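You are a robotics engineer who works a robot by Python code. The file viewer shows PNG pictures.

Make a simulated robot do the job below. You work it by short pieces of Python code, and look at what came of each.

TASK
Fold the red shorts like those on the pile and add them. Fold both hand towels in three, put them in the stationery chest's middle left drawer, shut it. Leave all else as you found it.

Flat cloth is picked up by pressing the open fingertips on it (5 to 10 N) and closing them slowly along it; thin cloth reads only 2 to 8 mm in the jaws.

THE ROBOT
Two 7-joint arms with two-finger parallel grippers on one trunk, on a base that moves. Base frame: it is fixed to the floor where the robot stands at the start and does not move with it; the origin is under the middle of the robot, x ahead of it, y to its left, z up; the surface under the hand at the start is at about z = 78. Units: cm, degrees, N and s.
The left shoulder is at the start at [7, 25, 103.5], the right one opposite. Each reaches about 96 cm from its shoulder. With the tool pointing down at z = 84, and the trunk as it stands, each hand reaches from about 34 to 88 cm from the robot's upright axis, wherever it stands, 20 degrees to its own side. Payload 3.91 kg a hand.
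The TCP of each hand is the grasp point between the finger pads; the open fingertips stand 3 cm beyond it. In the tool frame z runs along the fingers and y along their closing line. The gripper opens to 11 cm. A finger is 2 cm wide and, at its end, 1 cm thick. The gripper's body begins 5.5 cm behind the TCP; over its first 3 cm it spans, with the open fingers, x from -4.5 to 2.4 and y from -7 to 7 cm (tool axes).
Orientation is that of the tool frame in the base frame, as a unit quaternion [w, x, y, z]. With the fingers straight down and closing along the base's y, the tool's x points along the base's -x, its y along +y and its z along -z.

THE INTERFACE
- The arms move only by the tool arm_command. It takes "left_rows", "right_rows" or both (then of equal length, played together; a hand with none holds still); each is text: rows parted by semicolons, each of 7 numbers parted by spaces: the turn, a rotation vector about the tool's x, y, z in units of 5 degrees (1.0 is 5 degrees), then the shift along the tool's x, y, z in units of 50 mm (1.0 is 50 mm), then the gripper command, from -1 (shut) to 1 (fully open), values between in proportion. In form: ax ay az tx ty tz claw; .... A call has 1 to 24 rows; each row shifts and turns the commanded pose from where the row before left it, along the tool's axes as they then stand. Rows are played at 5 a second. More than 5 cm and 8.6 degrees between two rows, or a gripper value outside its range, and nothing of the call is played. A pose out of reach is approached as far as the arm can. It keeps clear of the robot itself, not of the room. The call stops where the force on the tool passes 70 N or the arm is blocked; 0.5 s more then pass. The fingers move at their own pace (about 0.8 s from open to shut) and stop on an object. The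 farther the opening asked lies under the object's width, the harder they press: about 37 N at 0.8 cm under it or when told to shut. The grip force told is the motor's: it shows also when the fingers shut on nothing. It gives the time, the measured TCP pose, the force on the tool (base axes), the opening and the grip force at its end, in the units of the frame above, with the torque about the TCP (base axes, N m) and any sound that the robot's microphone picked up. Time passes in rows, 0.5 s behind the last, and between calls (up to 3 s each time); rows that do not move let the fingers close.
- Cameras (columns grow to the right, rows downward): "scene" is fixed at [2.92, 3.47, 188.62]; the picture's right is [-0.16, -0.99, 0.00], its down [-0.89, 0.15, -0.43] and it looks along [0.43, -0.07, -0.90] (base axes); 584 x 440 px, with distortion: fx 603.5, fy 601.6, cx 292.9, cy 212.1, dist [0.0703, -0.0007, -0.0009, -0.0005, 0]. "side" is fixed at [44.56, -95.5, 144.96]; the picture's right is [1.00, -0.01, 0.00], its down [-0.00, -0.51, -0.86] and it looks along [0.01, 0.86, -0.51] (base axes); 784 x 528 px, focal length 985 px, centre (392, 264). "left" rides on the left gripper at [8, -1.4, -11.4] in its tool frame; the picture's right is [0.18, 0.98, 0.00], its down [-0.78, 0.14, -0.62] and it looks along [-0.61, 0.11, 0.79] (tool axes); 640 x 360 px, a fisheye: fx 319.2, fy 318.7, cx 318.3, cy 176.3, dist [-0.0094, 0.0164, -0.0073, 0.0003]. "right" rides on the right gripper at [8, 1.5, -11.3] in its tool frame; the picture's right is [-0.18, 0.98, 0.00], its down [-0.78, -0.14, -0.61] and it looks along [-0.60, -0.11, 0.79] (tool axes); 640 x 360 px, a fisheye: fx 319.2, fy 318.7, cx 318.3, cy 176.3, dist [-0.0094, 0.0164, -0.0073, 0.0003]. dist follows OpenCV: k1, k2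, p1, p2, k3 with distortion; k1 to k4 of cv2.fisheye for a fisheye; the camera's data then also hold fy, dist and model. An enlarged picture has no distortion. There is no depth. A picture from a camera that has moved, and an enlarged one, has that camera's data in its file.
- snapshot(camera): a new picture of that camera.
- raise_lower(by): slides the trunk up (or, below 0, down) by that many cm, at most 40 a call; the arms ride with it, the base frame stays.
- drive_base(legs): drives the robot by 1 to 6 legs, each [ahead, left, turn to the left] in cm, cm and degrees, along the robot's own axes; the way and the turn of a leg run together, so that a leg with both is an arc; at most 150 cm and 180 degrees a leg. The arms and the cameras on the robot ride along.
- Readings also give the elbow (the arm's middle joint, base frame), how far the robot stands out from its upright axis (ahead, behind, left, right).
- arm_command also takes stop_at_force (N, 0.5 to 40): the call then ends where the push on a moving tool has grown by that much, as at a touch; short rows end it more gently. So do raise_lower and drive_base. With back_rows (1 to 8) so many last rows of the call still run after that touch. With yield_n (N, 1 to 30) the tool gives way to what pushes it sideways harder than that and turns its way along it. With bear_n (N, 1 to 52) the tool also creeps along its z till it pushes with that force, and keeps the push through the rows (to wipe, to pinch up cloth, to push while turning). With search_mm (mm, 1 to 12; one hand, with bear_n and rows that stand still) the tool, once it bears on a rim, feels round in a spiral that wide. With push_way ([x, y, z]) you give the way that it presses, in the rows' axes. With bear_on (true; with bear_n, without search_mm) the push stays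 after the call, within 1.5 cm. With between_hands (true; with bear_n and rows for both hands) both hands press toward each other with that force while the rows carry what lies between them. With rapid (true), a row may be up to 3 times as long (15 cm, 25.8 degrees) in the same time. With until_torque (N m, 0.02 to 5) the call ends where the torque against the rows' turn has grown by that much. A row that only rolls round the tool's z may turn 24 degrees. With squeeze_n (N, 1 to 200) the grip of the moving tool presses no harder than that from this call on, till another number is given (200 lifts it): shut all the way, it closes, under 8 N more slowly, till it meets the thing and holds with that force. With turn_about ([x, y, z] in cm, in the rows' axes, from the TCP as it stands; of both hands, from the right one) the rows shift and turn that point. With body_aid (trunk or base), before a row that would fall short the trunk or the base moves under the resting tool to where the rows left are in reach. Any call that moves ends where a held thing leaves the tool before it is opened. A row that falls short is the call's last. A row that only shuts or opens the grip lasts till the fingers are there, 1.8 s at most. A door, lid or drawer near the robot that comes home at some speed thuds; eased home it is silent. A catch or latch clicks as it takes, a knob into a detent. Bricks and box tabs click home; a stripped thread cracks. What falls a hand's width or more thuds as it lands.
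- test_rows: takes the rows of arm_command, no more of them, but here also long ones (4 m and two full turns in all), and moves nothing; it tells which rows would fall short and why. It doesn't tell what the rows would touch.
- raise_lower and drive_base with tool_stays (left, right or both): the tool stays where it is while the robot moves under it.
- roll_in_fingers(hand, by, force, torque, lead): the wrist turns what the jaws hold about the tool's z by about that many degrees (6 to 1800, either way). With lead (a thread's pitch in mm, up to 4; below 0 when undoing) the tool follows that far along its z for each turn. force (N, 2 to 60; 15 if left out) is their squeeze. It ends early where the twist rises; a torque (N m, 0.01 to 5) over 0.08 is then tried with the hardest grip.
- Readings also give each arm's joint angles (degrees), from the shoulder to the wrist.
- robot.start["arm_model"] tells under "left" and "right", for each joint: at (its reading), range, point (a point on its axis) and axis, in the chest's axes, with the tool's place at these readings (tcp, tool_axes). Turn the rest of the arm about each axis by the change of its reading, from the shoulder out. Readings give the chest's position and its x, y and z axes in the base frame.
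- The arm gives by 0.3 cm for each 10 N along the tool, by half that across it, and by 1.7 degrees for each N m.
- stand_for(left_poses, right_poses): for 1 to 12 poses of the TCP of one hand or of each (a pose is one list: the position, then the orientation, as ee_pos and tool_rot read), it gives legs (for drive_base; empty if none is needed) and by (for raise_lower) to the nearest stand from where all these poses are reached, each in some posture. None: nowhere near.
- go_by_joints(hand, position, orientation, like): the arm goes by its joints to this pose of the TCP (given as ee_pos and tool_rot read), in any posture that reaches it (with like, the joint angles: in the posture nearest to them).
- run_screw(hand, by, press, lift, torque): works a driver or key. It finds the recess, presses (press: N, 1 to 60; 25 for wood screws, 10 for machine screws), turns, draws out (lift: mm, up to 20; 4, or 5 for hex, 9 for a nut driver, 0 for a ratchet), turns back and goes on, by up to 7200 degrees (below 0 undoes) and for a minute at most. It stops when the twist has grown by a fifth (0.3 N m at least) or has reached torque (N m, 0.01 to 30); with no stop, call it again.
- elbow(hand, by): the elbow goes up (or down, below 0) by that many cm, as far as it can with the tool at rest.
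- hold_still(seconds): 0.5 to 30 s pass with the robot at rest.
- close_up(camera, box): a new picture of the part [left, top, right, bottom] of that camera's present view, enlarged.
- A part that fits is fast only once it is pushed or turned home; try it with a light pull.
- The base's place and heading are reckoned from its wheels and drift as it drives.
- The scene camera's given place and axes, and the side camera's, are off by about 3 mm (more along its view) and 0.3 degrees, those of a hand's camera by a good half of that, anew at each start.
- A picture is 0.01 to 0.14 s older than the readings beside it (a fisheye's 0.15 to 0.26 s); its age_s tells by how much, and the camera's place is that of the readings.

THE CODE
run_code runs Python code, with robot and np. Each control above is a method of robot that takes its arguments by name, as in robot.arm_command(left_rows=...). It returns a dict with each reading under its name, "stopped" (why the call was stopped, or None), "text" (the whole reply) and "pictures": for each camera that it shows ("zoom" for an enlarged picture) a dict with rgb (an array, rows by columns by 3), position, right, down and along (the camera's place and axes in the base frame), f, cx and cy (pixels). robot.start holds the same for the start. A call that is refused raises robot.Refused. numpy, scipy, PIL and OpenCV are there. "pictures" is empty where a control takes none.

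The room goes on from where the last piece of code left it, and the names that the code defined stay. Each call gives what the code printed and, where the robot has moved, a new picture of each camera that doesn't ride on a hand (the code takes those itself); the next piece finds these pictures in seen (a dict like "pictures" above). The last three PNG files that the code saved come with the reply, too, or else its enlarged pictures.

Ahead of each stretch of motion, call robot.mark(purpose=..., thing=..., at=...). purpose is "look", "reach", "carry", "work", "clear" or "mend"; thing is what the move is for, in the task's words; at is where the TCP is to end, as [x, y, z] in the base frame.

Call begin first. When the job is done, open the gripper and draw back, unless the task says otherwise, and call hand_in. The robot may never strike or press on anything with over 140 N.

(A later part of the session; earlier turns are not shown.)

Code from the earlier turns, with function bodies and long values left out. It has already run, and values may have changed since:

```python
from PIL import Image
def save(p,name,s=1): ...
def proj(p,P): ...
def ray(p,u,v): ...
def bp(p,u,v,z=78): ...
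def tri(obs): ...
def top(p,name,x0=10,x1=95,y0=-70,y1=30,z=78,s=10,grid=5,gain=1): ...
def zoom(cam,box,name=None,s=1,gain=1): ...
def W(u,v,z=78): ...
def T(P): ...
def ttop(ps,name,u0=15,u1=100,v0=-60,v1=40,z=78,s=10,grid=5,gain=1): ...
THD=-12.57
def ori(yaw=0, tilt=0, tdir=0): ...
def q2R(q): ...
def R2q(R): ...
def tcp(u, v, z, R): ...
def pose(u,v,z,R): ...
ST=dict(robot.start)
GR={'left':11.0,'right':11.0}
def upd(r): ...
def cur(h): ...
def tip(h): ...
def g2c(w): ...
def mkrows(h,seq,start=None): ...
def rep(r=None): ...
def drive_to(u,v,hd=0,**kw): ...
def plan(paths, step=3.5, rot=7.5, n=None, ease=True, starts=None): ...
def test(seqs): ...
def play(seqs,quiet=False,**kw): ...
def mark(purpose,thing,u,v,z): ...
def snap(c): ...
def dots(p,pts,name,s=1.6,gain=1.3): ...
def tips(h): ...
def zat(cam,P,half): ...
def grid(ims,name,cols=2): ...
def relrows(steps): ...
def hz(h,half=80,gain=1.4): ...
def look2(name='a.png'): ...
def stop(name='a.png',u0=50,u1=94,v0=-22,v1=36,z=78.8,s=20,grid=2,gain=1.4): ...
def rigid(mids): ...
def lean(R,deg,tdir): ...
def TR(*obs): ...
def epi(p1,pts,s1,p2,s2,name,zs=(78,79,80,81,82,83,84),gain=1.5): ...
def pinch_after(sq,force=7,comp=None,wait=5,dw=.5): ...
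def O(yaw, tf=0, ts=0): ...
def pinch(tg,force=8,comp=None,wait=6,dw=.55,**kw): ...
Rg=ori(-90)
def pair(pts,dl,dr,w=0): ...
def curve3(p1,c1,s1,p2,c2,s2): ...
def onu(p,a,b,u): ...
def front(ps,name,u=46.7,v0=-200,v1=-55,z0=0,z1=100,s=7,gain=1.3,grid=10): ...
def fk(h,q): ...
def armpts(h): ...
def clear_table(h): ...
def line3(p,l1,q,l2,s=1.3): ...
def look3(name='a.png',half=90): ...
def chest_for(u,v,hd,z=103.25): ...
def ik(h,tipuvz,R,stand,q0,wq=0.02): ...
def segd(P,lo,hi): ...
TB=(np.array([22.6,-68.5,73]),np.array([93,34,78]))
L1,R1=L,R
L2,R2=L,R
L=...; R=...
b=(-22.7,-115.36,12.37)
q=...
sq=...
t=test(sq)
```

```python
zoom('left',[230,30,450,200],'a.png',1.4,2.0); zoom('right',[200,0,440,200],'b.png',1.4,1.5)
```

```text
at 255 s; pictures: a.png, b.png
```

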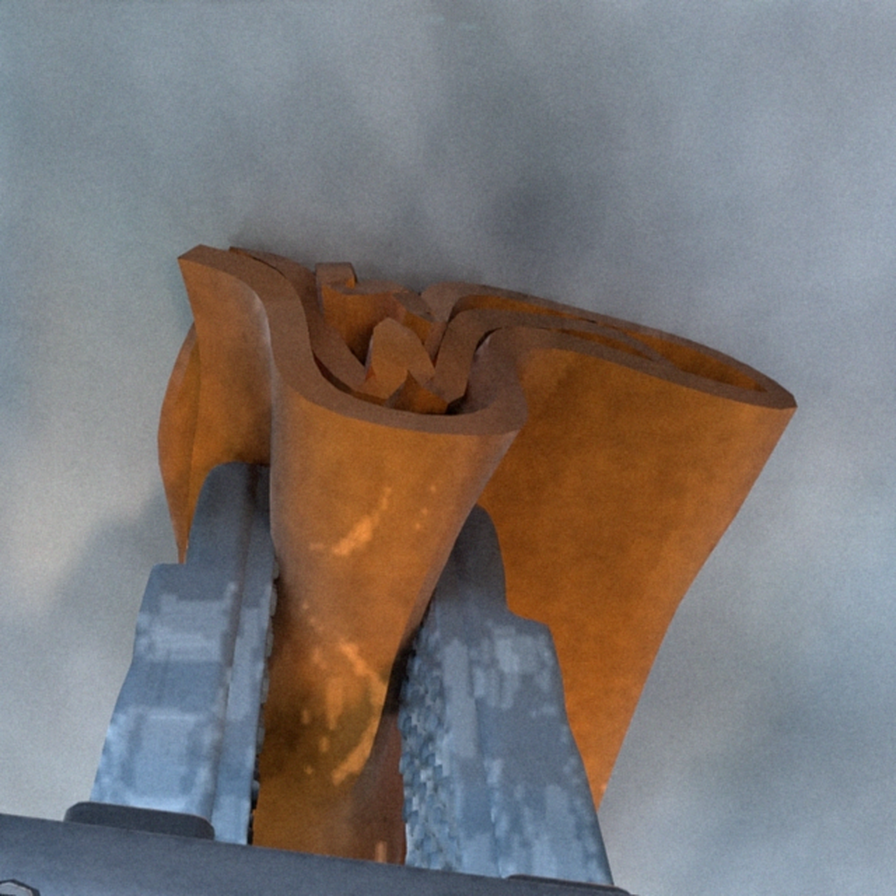

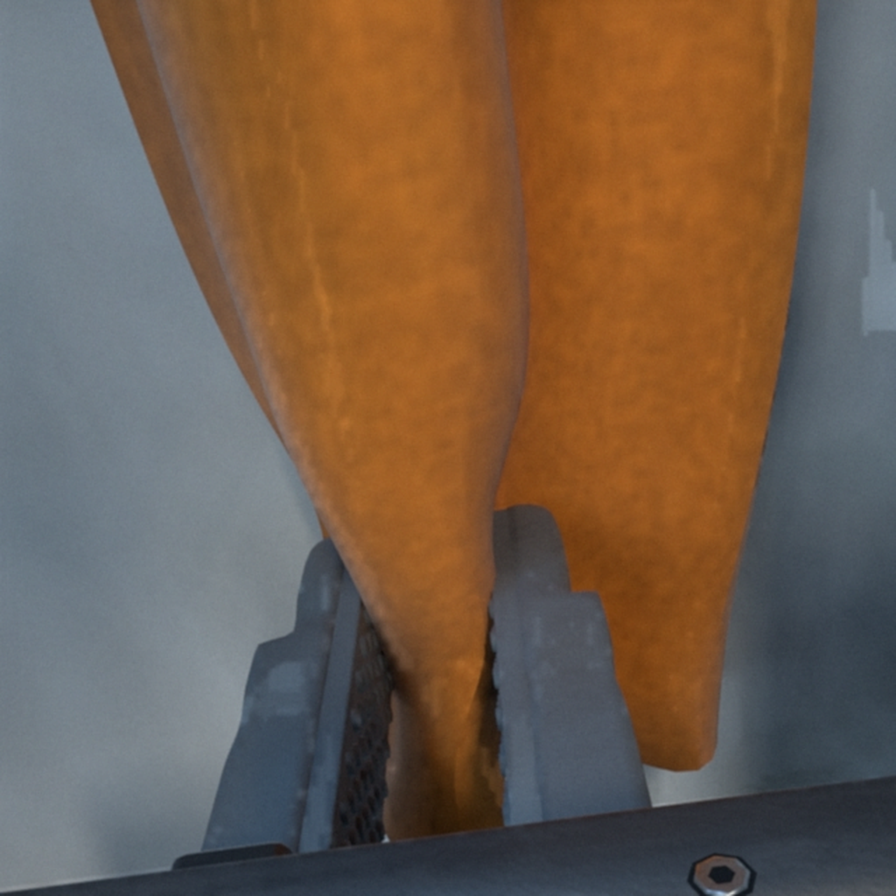

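```python
def unpinch(w0,w1,pre,shift,force=4,spread=.2,dw=.55):
    # pre: first shift along tool y; shift: hand's shift along tool y over the first part of the opening
    n=int(np.ceil((w1-w0)/dw)); ws=np.linspace(w0,w1,n+1); rows={}
    for h,sx in(('left',1),('right',-1)):
        st=[(0,pre/3,0,0)]*3; left=shift
        for i in range(n):
            d=np.sign(left)*min(abs(left),.5*(ws[i+1]-ws[i])); left-=d
            st.append((sx*spread/n,d,0,ws[i+1]))
        st+=[(0,0,0,w1)]*2; rows[h+'_rows']=relrows(st); GR[h]=w1
    r=upd(robot.arm_command(**rows,bear_n=force)); rep(r); return r
mark('work','orange hand towel',34.2,-98.2,38)
r=unpinch(1.8,9.0,1.0,1.0,force=4.5)
grid([dots(snap('left'),[],None,1.5,1.6),dots(snap('right'),[],None,1.5,1.5)],'a.png')
zoom('left',[170,10,490,210],'b.png',1.4,2.0)
```

```text
left tip [ 34.12 -88.12  37.19] z [-0.  0. -1.] x [0. 1. 0.] w 8.94 gf 0.0 F [-0.2, -1.3, 4.2] j [62, 15, -114, 54, 83, -49, -55]
right tip [  34.44 -108.19   37.33] z [-0. -0. -1.] x [ 0.01  1.   -0.  ] w 8.97 gf 0.1 F [-1.0, 0.4, 3.0] j [56, 10, -104, 58, -112, 57, -18]
base uv [ -22.7  -115.36] hd 12.37 chest z 103.24 t 259.3
at 260 s; pictures: scene, side, a.png, b.png
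```

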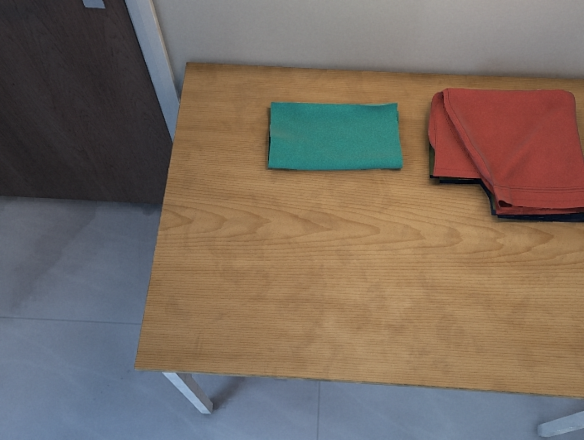

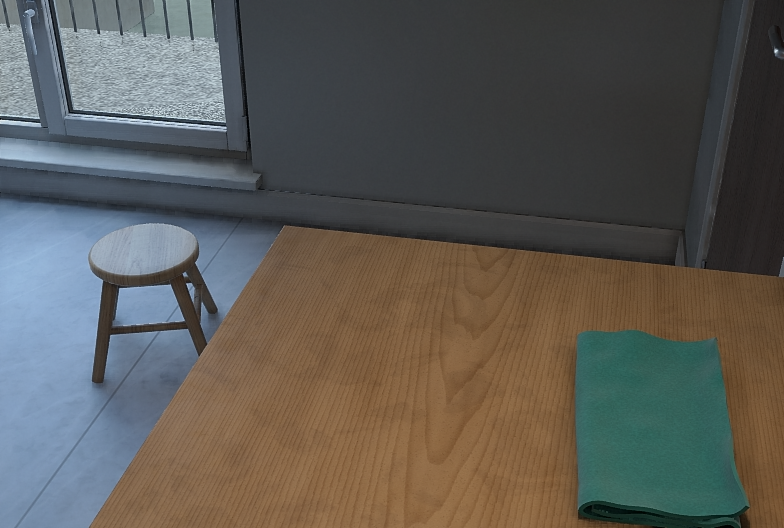

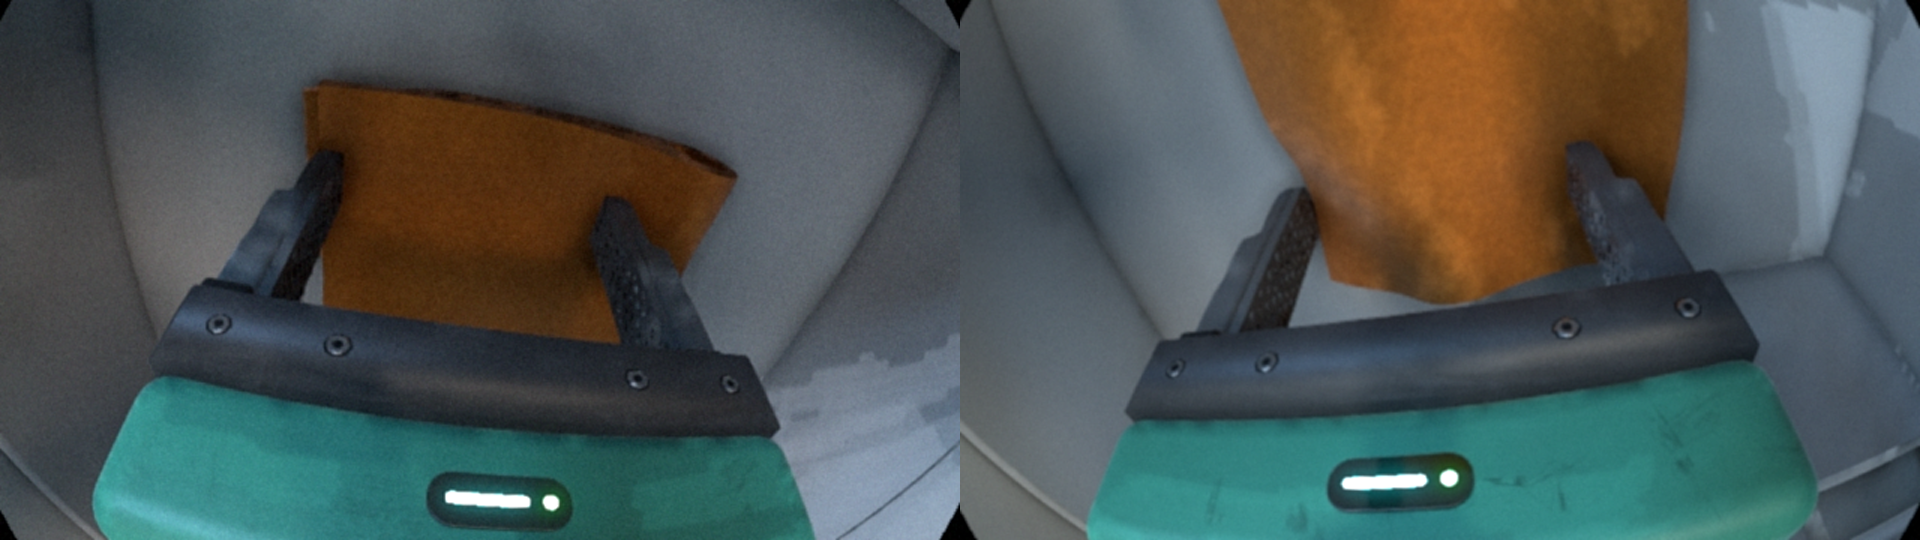

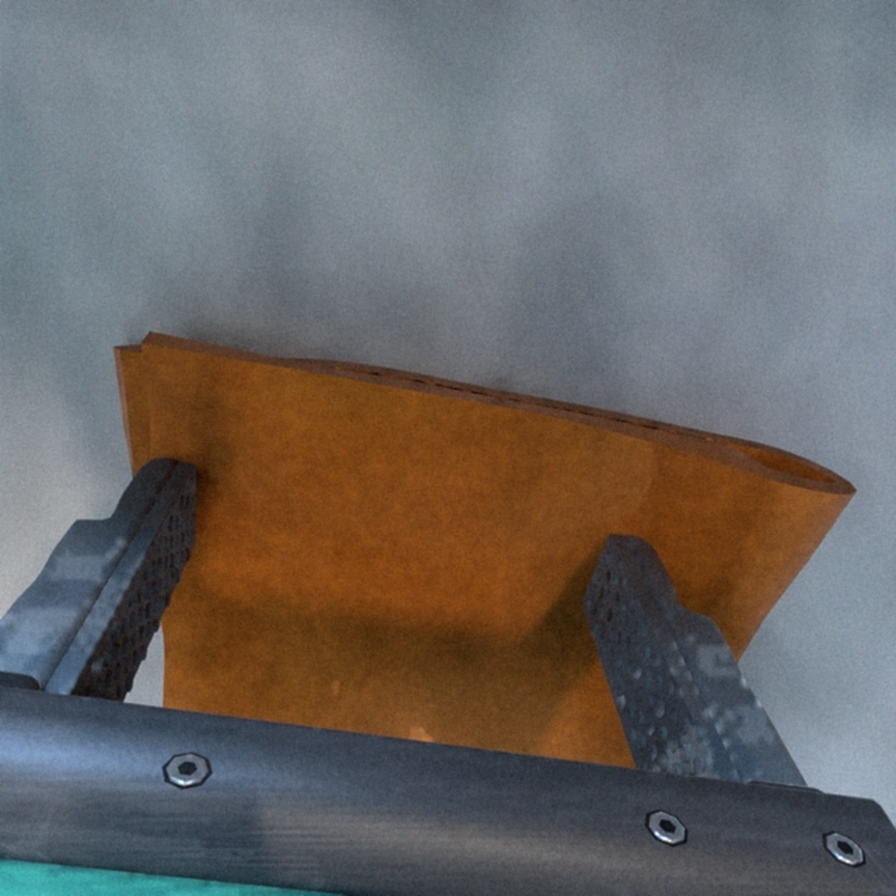

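```python
L=snap('left');R=snap('right'); R4=R
zoom('right',[170,0,500,230],'a.png',1.4,1.6)
ttop(R,'b.png',24,50,-118,-98,38,30,2,1.5); ttop(L,'c.png',24,50,-102,-80,38,30,2,1.8)
```

```text
at 260 s; pictures: a.png, b.png, c.png
```

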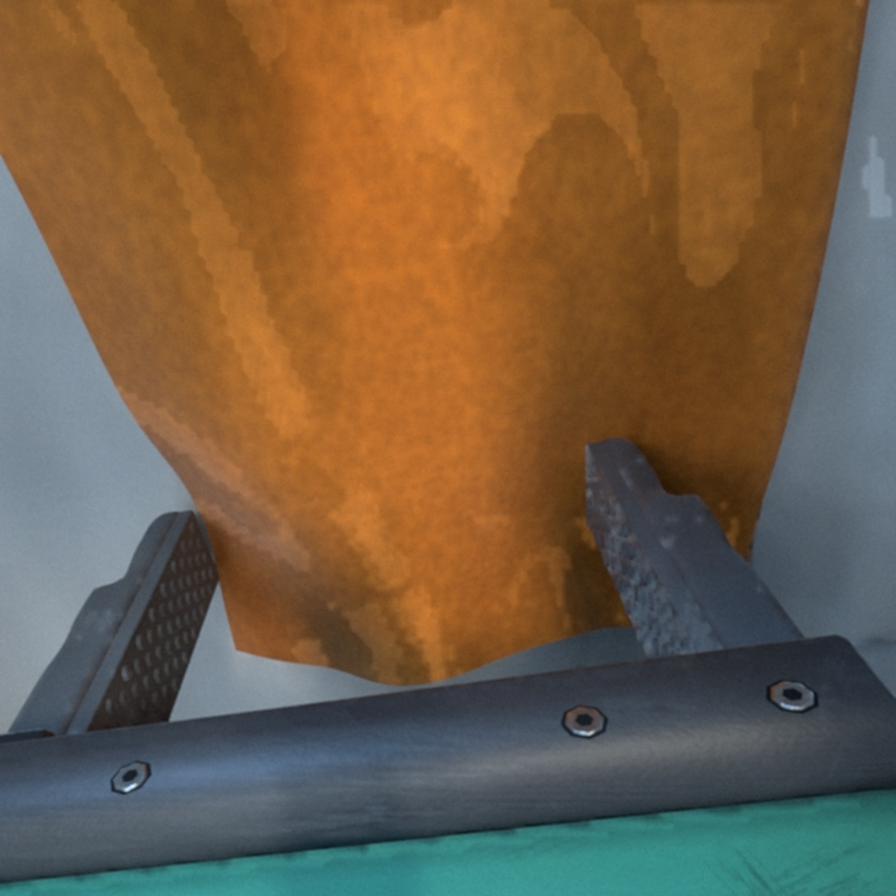

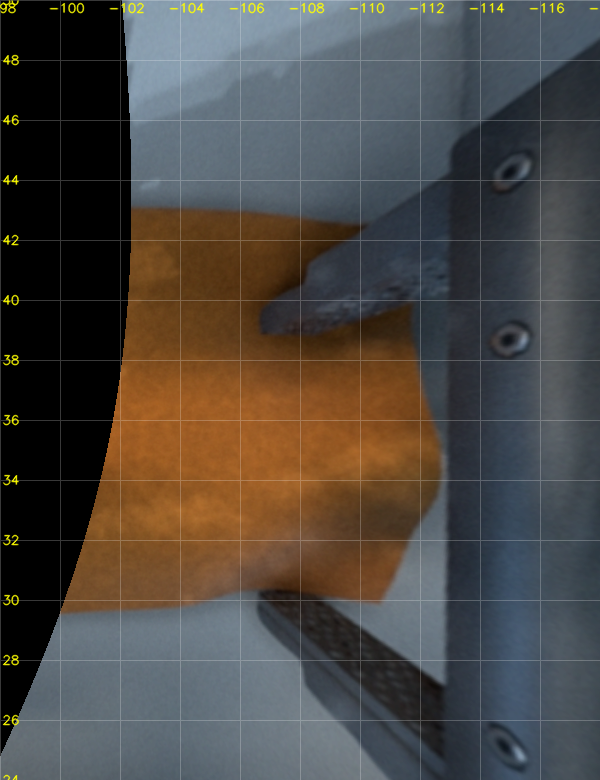

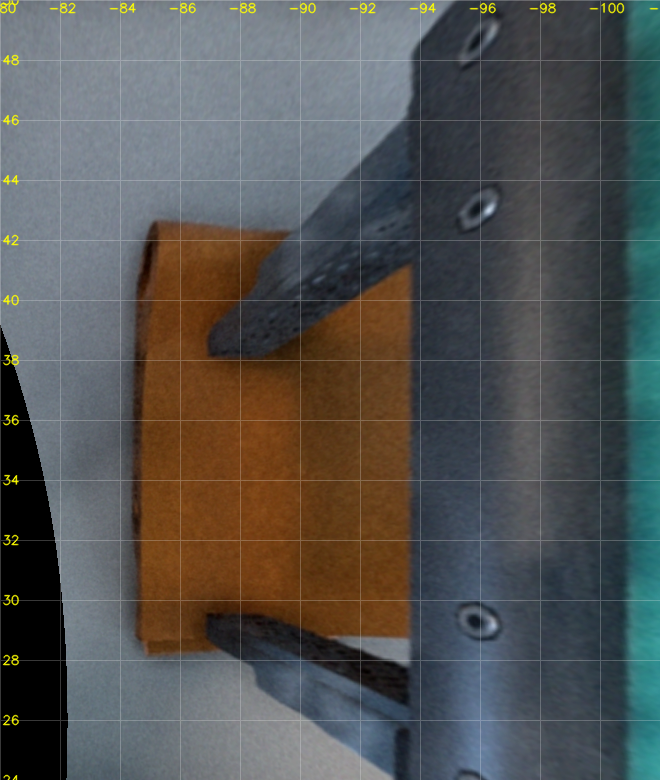

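```python
mark('mend','orange hand towel',34.3,-108.3,37.5)
sq=plan({'right':[(34.4,-108.2,40.0,Rg,9.0),(35.0,-108.3,40.6,Rg,7.4),(35.3,-108.4,40.0,Rg,6.6)]},n=5)
r=play(sq)
R=snap('right'); zoom('right',[170,0,500,230],'a.png',1.4,1.6); ttop(R,'b.png',24,50,-118,-98,38,30,2,1.5)
```

```text
left tip [ 34.16 -88.1   37.22] z [-0.  0. -1.] x [0. 1. 0.] w 8.94 gf 0.0 F [-0.5, -0.9, 3.7] j [62, 15, -114, 54, 83, -49, -55]
right tip [  35.34 -108.47   39.91] z [-0. -0. -1.] x [ 0.  1. -0.] w 6.57 gf 0.0 F [-0.3, 0.1, 0.1] j [58, 12, -104, 62, -112, 59, -18]
base uv [ -22.7  -115.36] hd 12.37 chest z 103.21 t 261.2
at 261 s; pictures: scene, side, a.png, b.png
```

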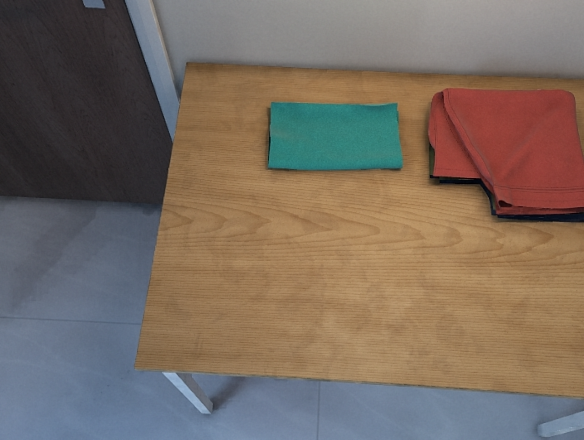

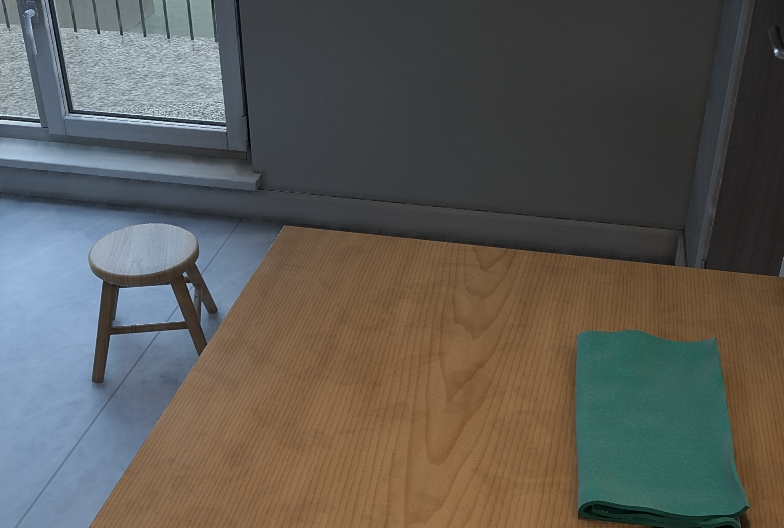

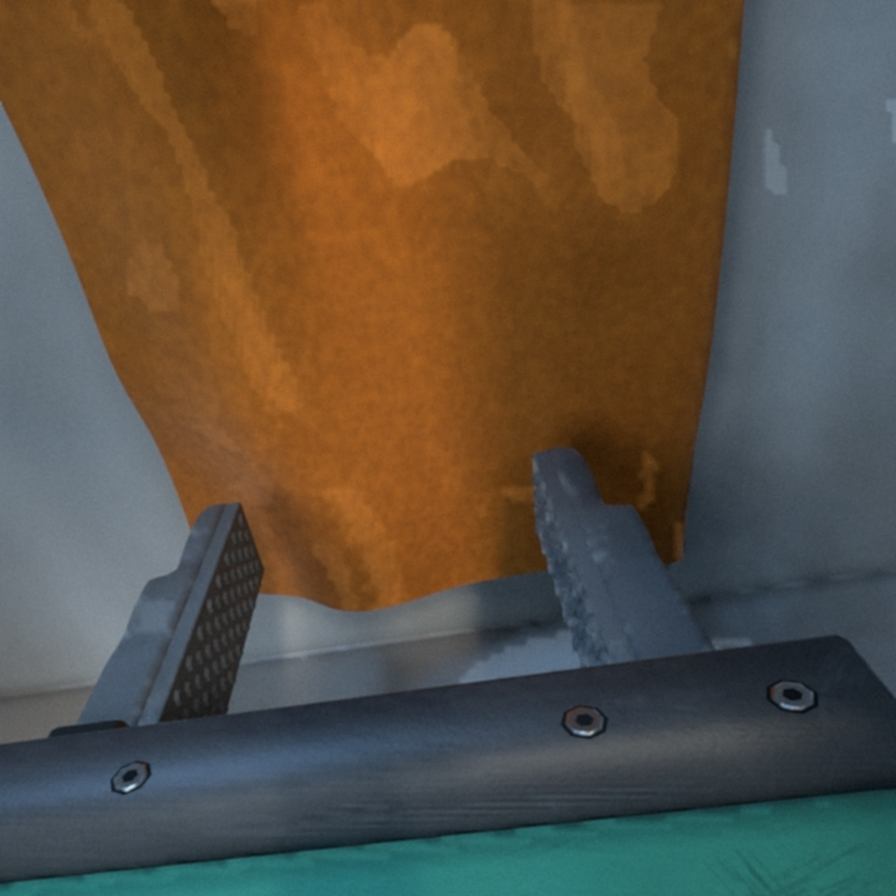

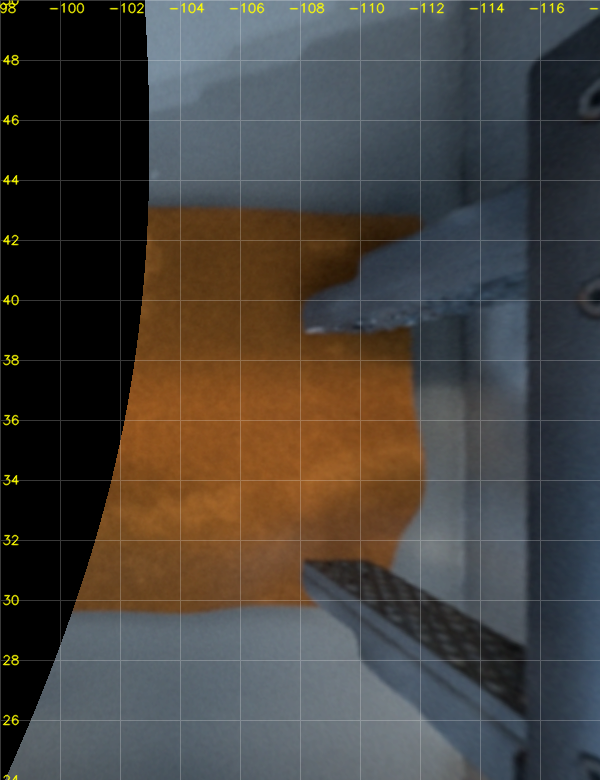

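```python
sq=plan({'right':[(35.3,-108.4,38.3,Rg,6.6)]},n=2,ease=False)
rows=mkrows('right',sq['right'])+'; '+relrows([(0,0,0,6.6)]*6+[(0,-.2,0,w) for w in(7.05,7.5,7.95,8.4,8.85)]+[(0,0,0,8.85)]*2)
r=upd(robot.arm_command(right_rows=rows,bear_n=5)); GR['right']=8.85; rep(r)
R=snap('right'); zoom('right',[170,0,500,230],'a.png',1.4,1.6); ttop(R,'b.png',24,50,-118,-98,38,30,2,1.5)
```

```text
left tip [ 34.16 -88.1   37.23] z [-0.  0. -1.] x [0. 1. 0.] w 8.95 gf 0.1 F [-0.4, -1.2, 3.2] j [62, 15, -114, 54, 83, -49, -55]
right tip [  34.37 -108.36   37.31] z [ 0.  0. -1.] x [0. 1. 0.] w 8.88 gf 0.1 F [0.8, -0.3, 4.4] j [56, 11, -104, 59, -112, 57, -18]
base uv [ -22.7  -115.36] hd 12.37 chest z 103.21 t 264.6
at 265 s; pictures: scene, side, a.png, b.png
```

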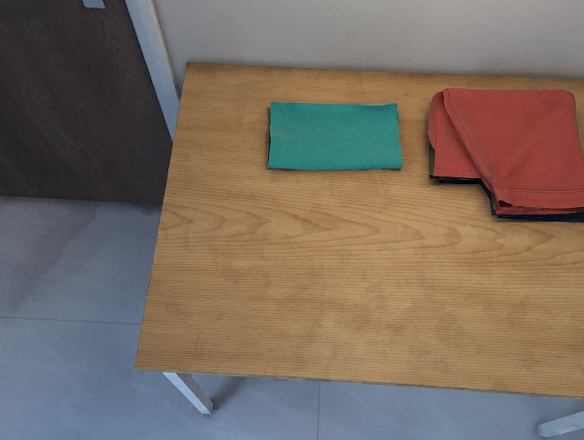

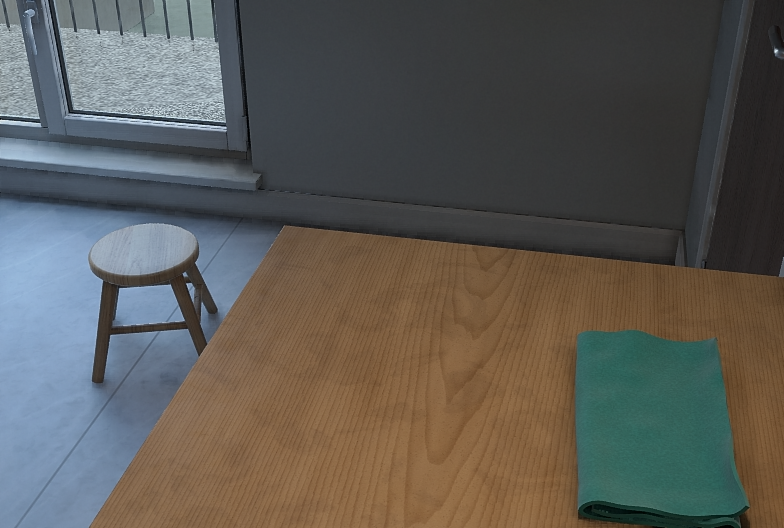

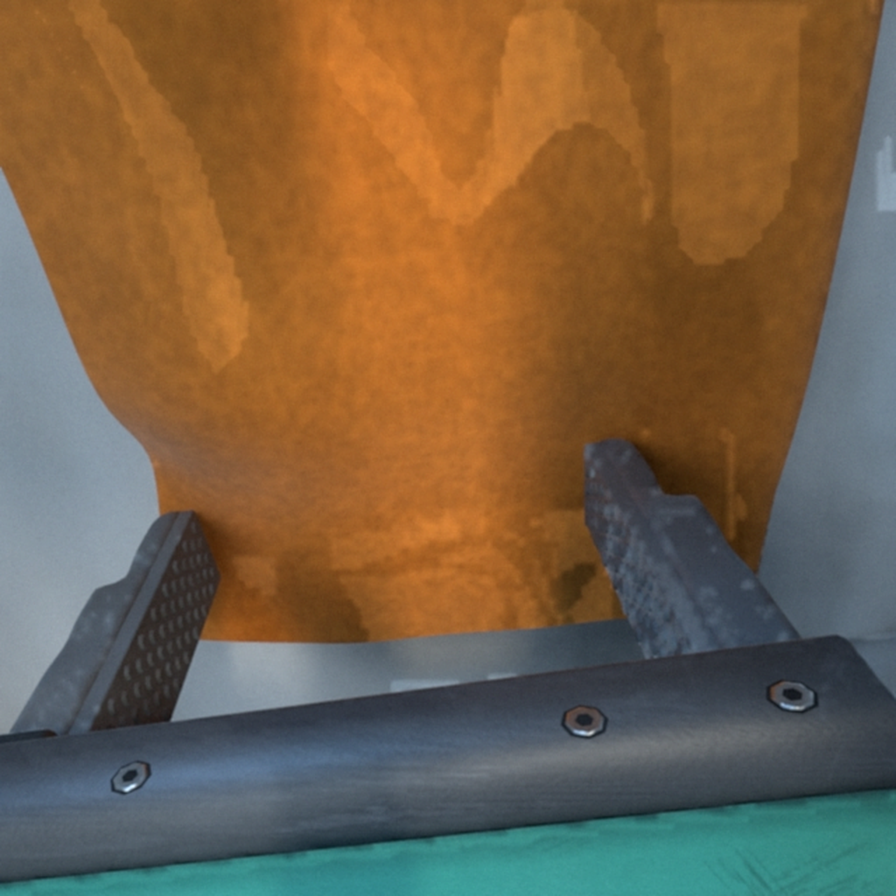

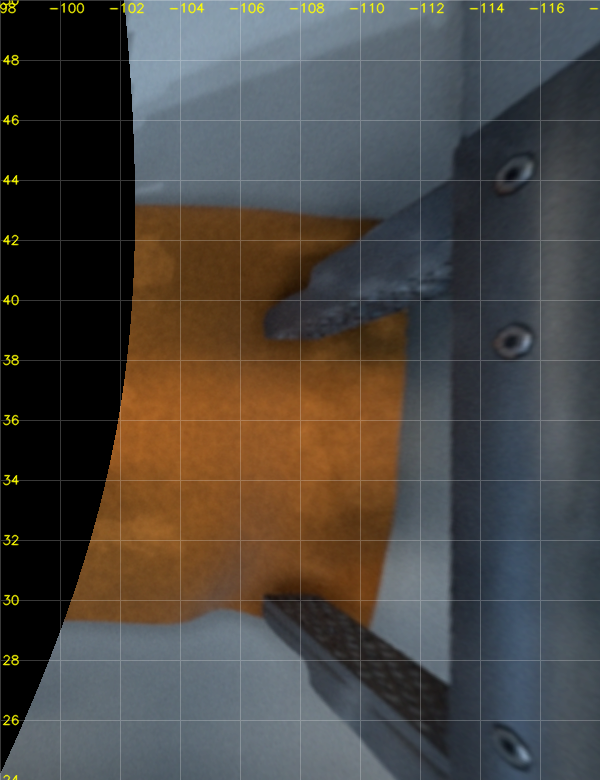

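```python
mark('clear','orange hand towel',33.5,-98.4,57)
sq=plan({'left':[(34.1,-88.3,42,Rg,8.9),(33.3,-88.6,57,Rg,8.9)],'right':[(34.4,-108.3,42,Rg,8.85),(33.6,-108.6,57,Rg,8.9)]},step=4)
r=play(sq)
L=snap('left');R=snap('right'); L5,R5=L,R
ZL=zoom('left',[200,0,460,220],'a.png',1.4,1.8); 
ttop([R],'b.png',20,52,-118,-78,38,22,2,1.5); ttop([L,ZL],'c.png',20,52,-118,-78,38,22,2,1.8)
```

```text
left tip [ 33.32 -88.64  56.92] z [-0.  0. -1.] x [0. 1. 0.] w 8.97 gf 0.1 F [-0.4, -0.2, -0.2] j [81, 28, -113, 86, 83, -62, -41]
right tip [  33.48 -108.64   56.84] z [-0.  0. -1.] x [-0.  1.  0.] w 8.89 gf 0.0 F [-0.2, 0.2, -0.1] j [71, 22, -100, 89, -109, 73, -7]
base uv [ -22.7  -115.36] hd 12.37 chest z 103.17 t 266.4
at 266 s; pictures: scene, side, a.png, b.png, c.png
```

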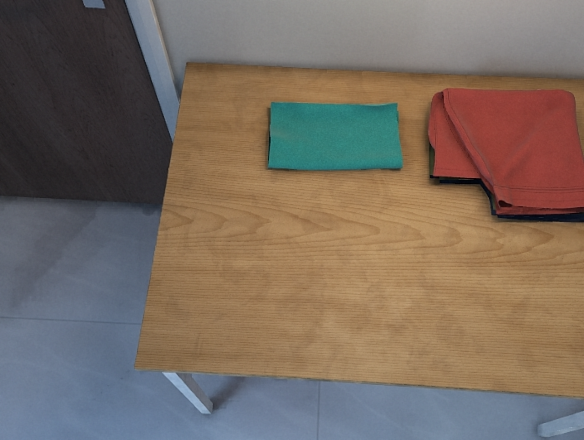

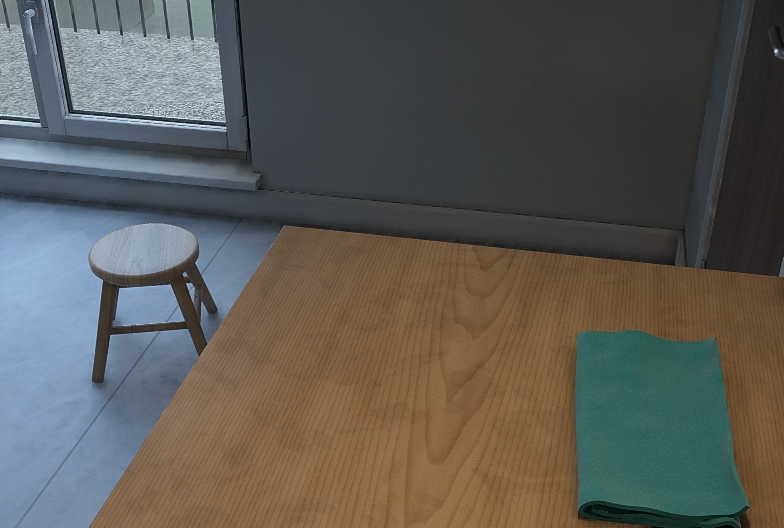

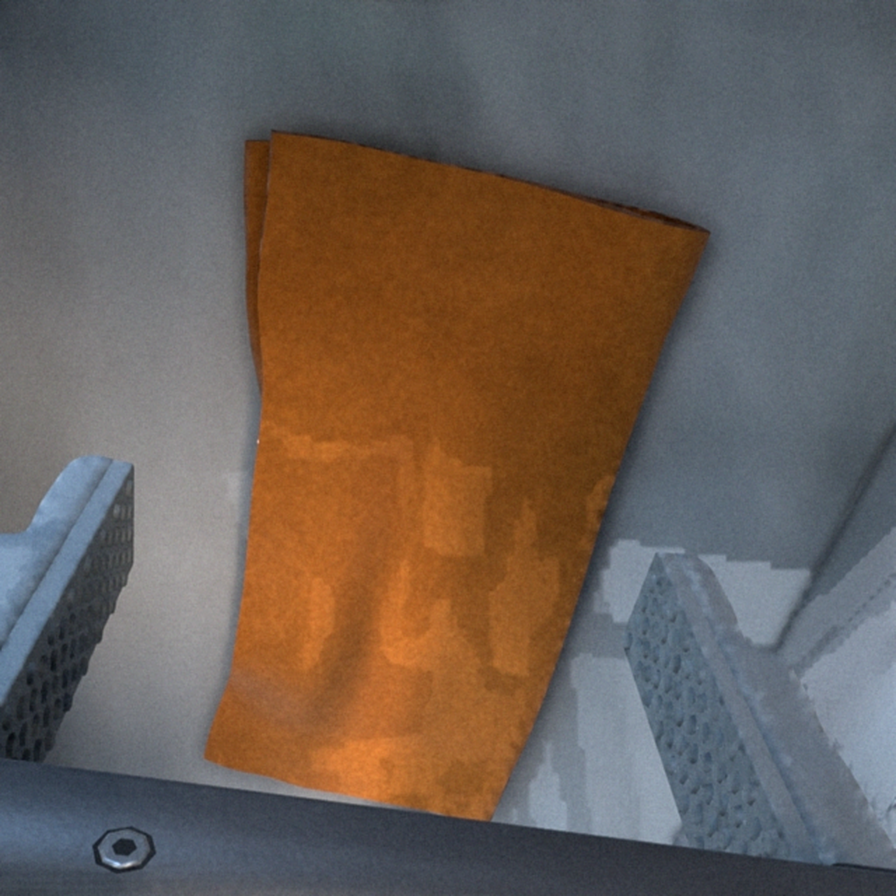

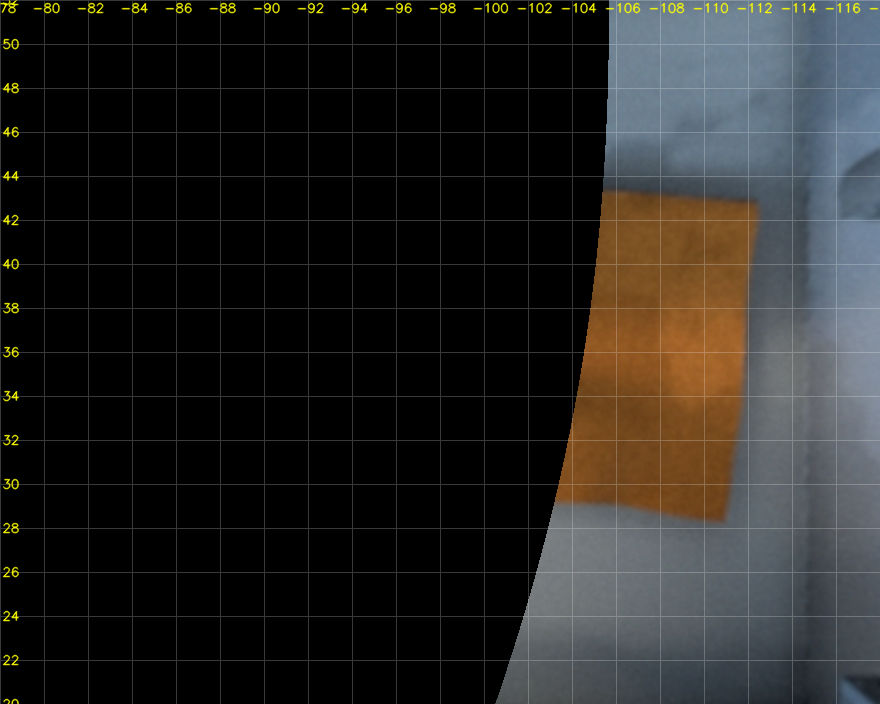

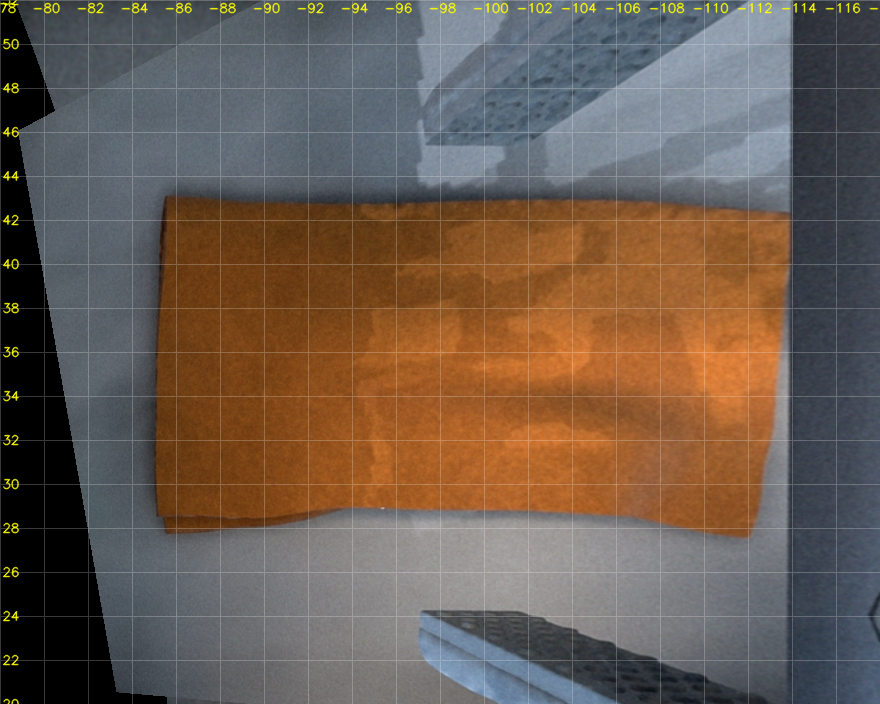

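```python
def rel(a,l):
    b=ST['robot x, y, heading']; c=T([b[0],b[1],0]); t=np.radians(b[2]-THD)
    return c[0]+a*np.cos(t)-l*np.sin(t), c[1]+a*np.sin(t)+l*np.cos(t)
def drive_via(pts,**kw):
    x,y,th=ST['robot x, y, heading']; legs=[]
    for u,v,hd in pts:
        P=W(u,v)[:2]-np.array([x,y]); dth=hd+THD-th; a=np.radians(th+dth/2); s=np.sinc(np.radians(dth)/2/np.pi)
        legs.append([round(float((P[0]*np.cos(a)+P[1]*np.sin(a))/s),2),round(float((-P[0]*np.sin(a)+P[1]*np.cos(a))/s),2),round(float(dth),2)])
        x,y=W(u,v)[:2]; th=hd+THD
    print(legs); r=upd(robot.drive_base(legs=legs,**kw)); rep(r); return r
hd=ST['robot x, y, heading'][2]-THD; Rr=ori(-90+hd)
mark('clear','orange hand towel',*rel(55,0),90)
sq=plan({'left':[(32,-90,72,ori(-87),8.9),(*rel(55,10.1),90,Rr,8.9)],'right':[(33.3,-110,72,ori(-87),8.9),(*rel(55,-10.1),90,Rr,8.9)]},step=4.3)
t=test(sq)
if 'every row' in t['text']:
    r=play(sq)
    mark('reach','teal hand towel',55,-1,90)
    r=drive_via([(-25,-62,3),(0,2,0)])
```

```text
10 rows: every row is in reach
left tip [ 28.89 -93.69  89.98] z [-0. -0. -1.] x [-0.22  0.98 -0.  ] w 8.97 gf 0.1 F [0.2, -0.2, -0.1] j [108, 32, -100, 104, 105, -86, -19]
right tip [  33.2  -113.35   90.02] z [ 0.  0. -1.] x [-0.21  0.98  0.  ] w 8.89 gf 0.1 F [0.1, -0.1, -0.2] j [96, 32, -84, 104, -83, 97, -17]
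base uv [ -22.7  -115.36] hd 12.37 chest z 103.2 t 269.3
[[4.86, 53.25, -9.37], [26.67, 63.33, -3.0]]
left tip [54.24 10.46 90.02] z [ 0.  0. -1.] x [-0.02  1.    0.  ] w 8.97 gf 0.1 F [0.0, -0.1, 0.2] j [108, 32, -100, 104, 105, -86, -19]
right tip [54.43 -9.69 90.06] z [ 0.  0. -1.] x [-0.01  1.    0.  ] w 8.89 gf 0.0 F [-0.4, 0.2, -0.1] j [96, 32, -84, 104, -83, 97, -16]
base uv [-0.26 -0.44] hd 0.87 chest z 103.18 t 275.9
at 276 s; pictures: scene, side
```

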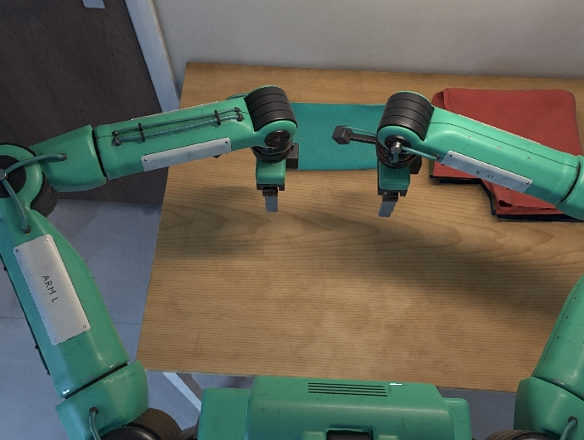

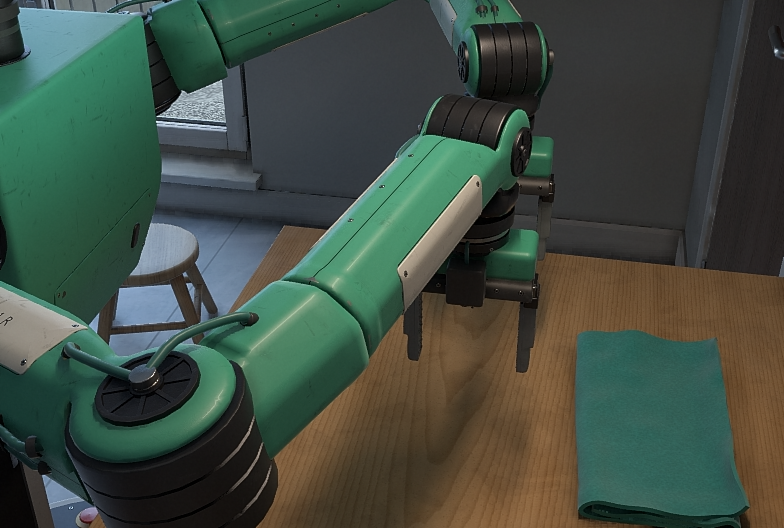

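```python
mark('reach','teal hand towel',74,-1,84)
R2g=ori(-88)
sq=plan({'left':[(68,9.5,87.5,R2g,8.7),(73.6,9.0,84,R2g,8.5)],'right':[(69,-10.7,87.5,R2g,8.7),(74.6,-11.2,84,R2g,8.5)]},step=4)
t=test(sq)
if 'every row' in t['text']:
    r=play(sq)
    L=snap('left');R=snap('right')
    ZL=zoom('left',[170,0,490,200],'a.png',1.4,1.5)
    a=ttop([L,ZL],None,60,88,-4,18,79.8,26,2,1.4); b=ttop(R,None,60,88,-20,-2,79.8,26,2,1.4)
    ttop([L,ZL],'b.png',60,88,-4,18,79.8,26,2,1.4); ttop(R,'c.png',60,88,-20,-2,79.8,26,2,1.4)
```

```text
7 rows: every row is in reach
left tip [73.6   9.07 83.95] z [-0. -0. -1.] x [-0.03  1.   -0.  ] w 8.67 gf 0.0 F [0.2, -0.3, 0.1] j [98, 14, -102, 60, 102, -86, -44]
right tip [ 74.67 -11.14  83.99] z [-0.  0. -1.] x [-0.04  1.    0.  ] w 8.59 gf 0.0 F [0.0, -0.1, -0.1] j [92, 18, -88, 60, -90, 93, -49]
base uv [-0.26 -0.44] hd 0.87 chest z 103.17 t 277.8
at 278 s; pictures: scene, side, a.png, b.png, c.png
```

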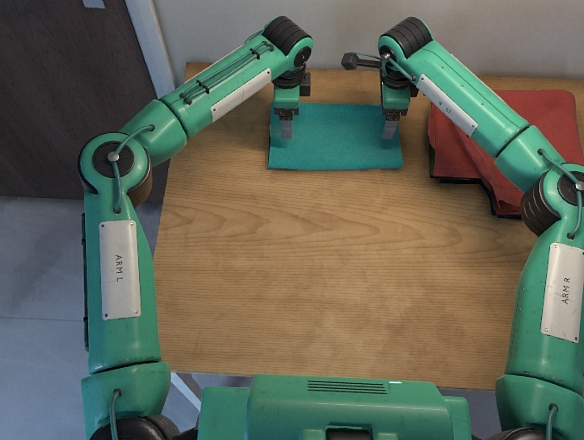

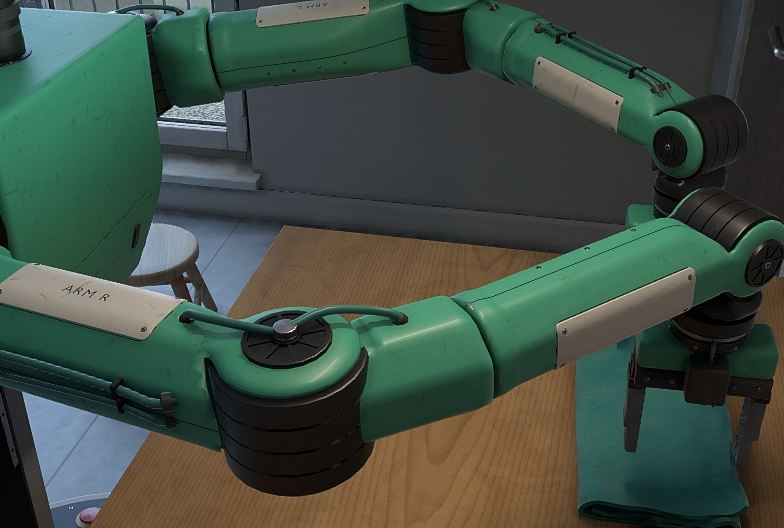

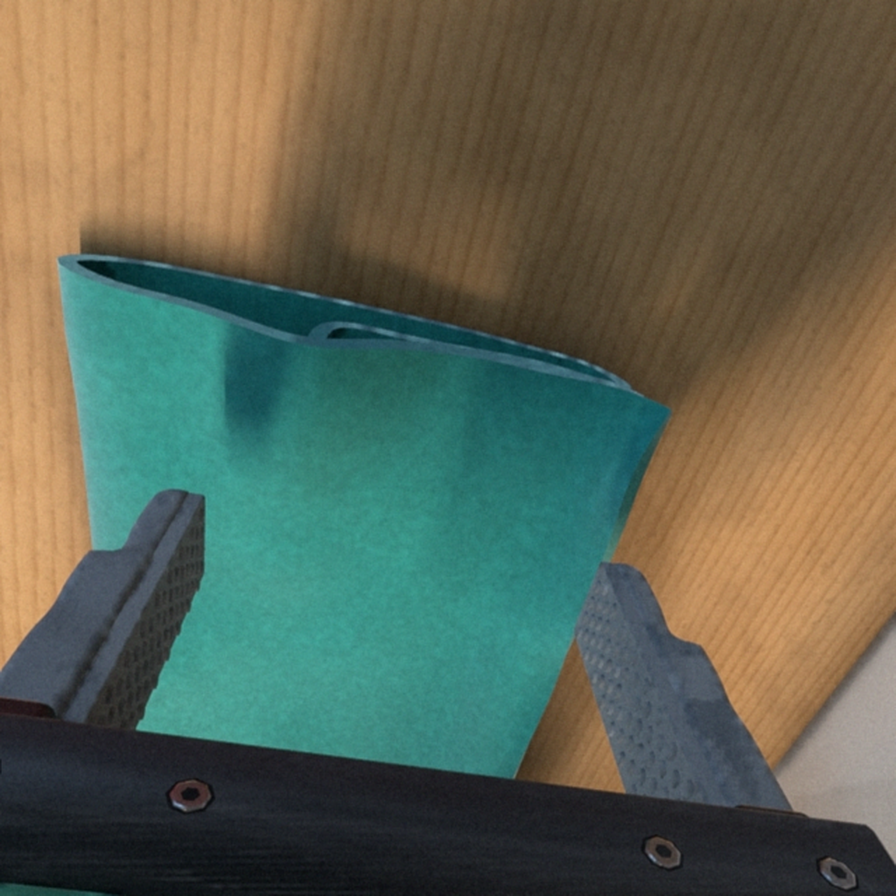

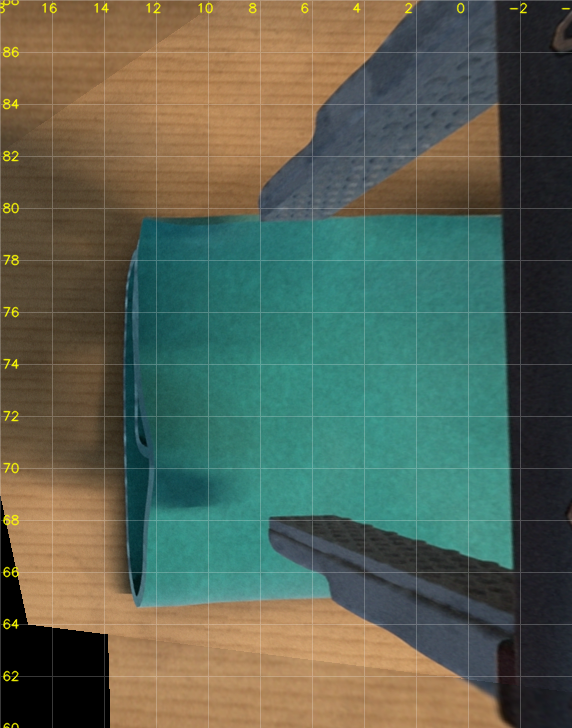

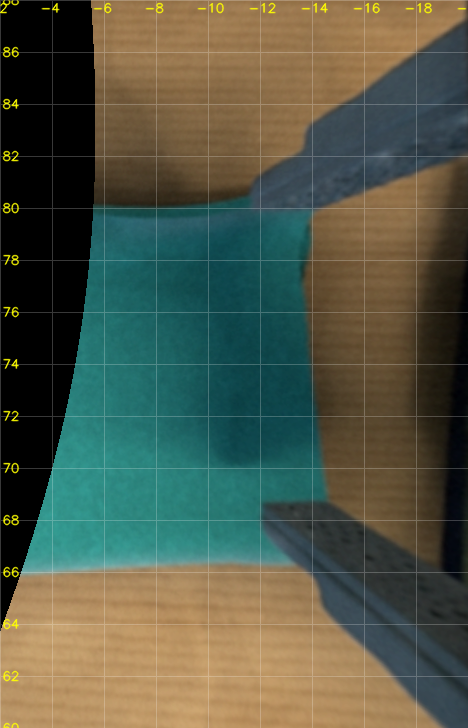

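```python
zoom('left',[240,40,340,120],'a.png',1.4,1.8); zoom('left',[330,50,430,130],'b.png',1.4,1.8)
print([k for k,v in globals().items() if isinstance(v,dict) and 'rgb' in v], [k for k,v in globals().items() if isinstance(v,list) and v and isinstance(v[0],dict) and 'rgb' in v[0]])
```

```text
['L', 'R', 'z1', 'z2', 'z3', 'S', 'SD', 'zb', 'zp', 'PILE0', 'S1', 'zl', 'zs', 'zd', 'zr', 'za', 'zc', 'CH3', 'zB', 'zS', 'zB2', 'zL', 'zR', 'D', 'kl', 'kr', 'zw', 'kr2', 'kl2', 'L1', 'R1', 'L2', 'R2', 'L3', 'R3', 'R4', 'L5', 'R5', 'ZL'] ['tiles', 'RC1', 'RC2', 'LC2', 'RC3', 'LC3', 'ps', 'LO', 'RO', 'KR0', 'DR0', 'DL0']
at 278 s; pictures: a.png, b.png
```

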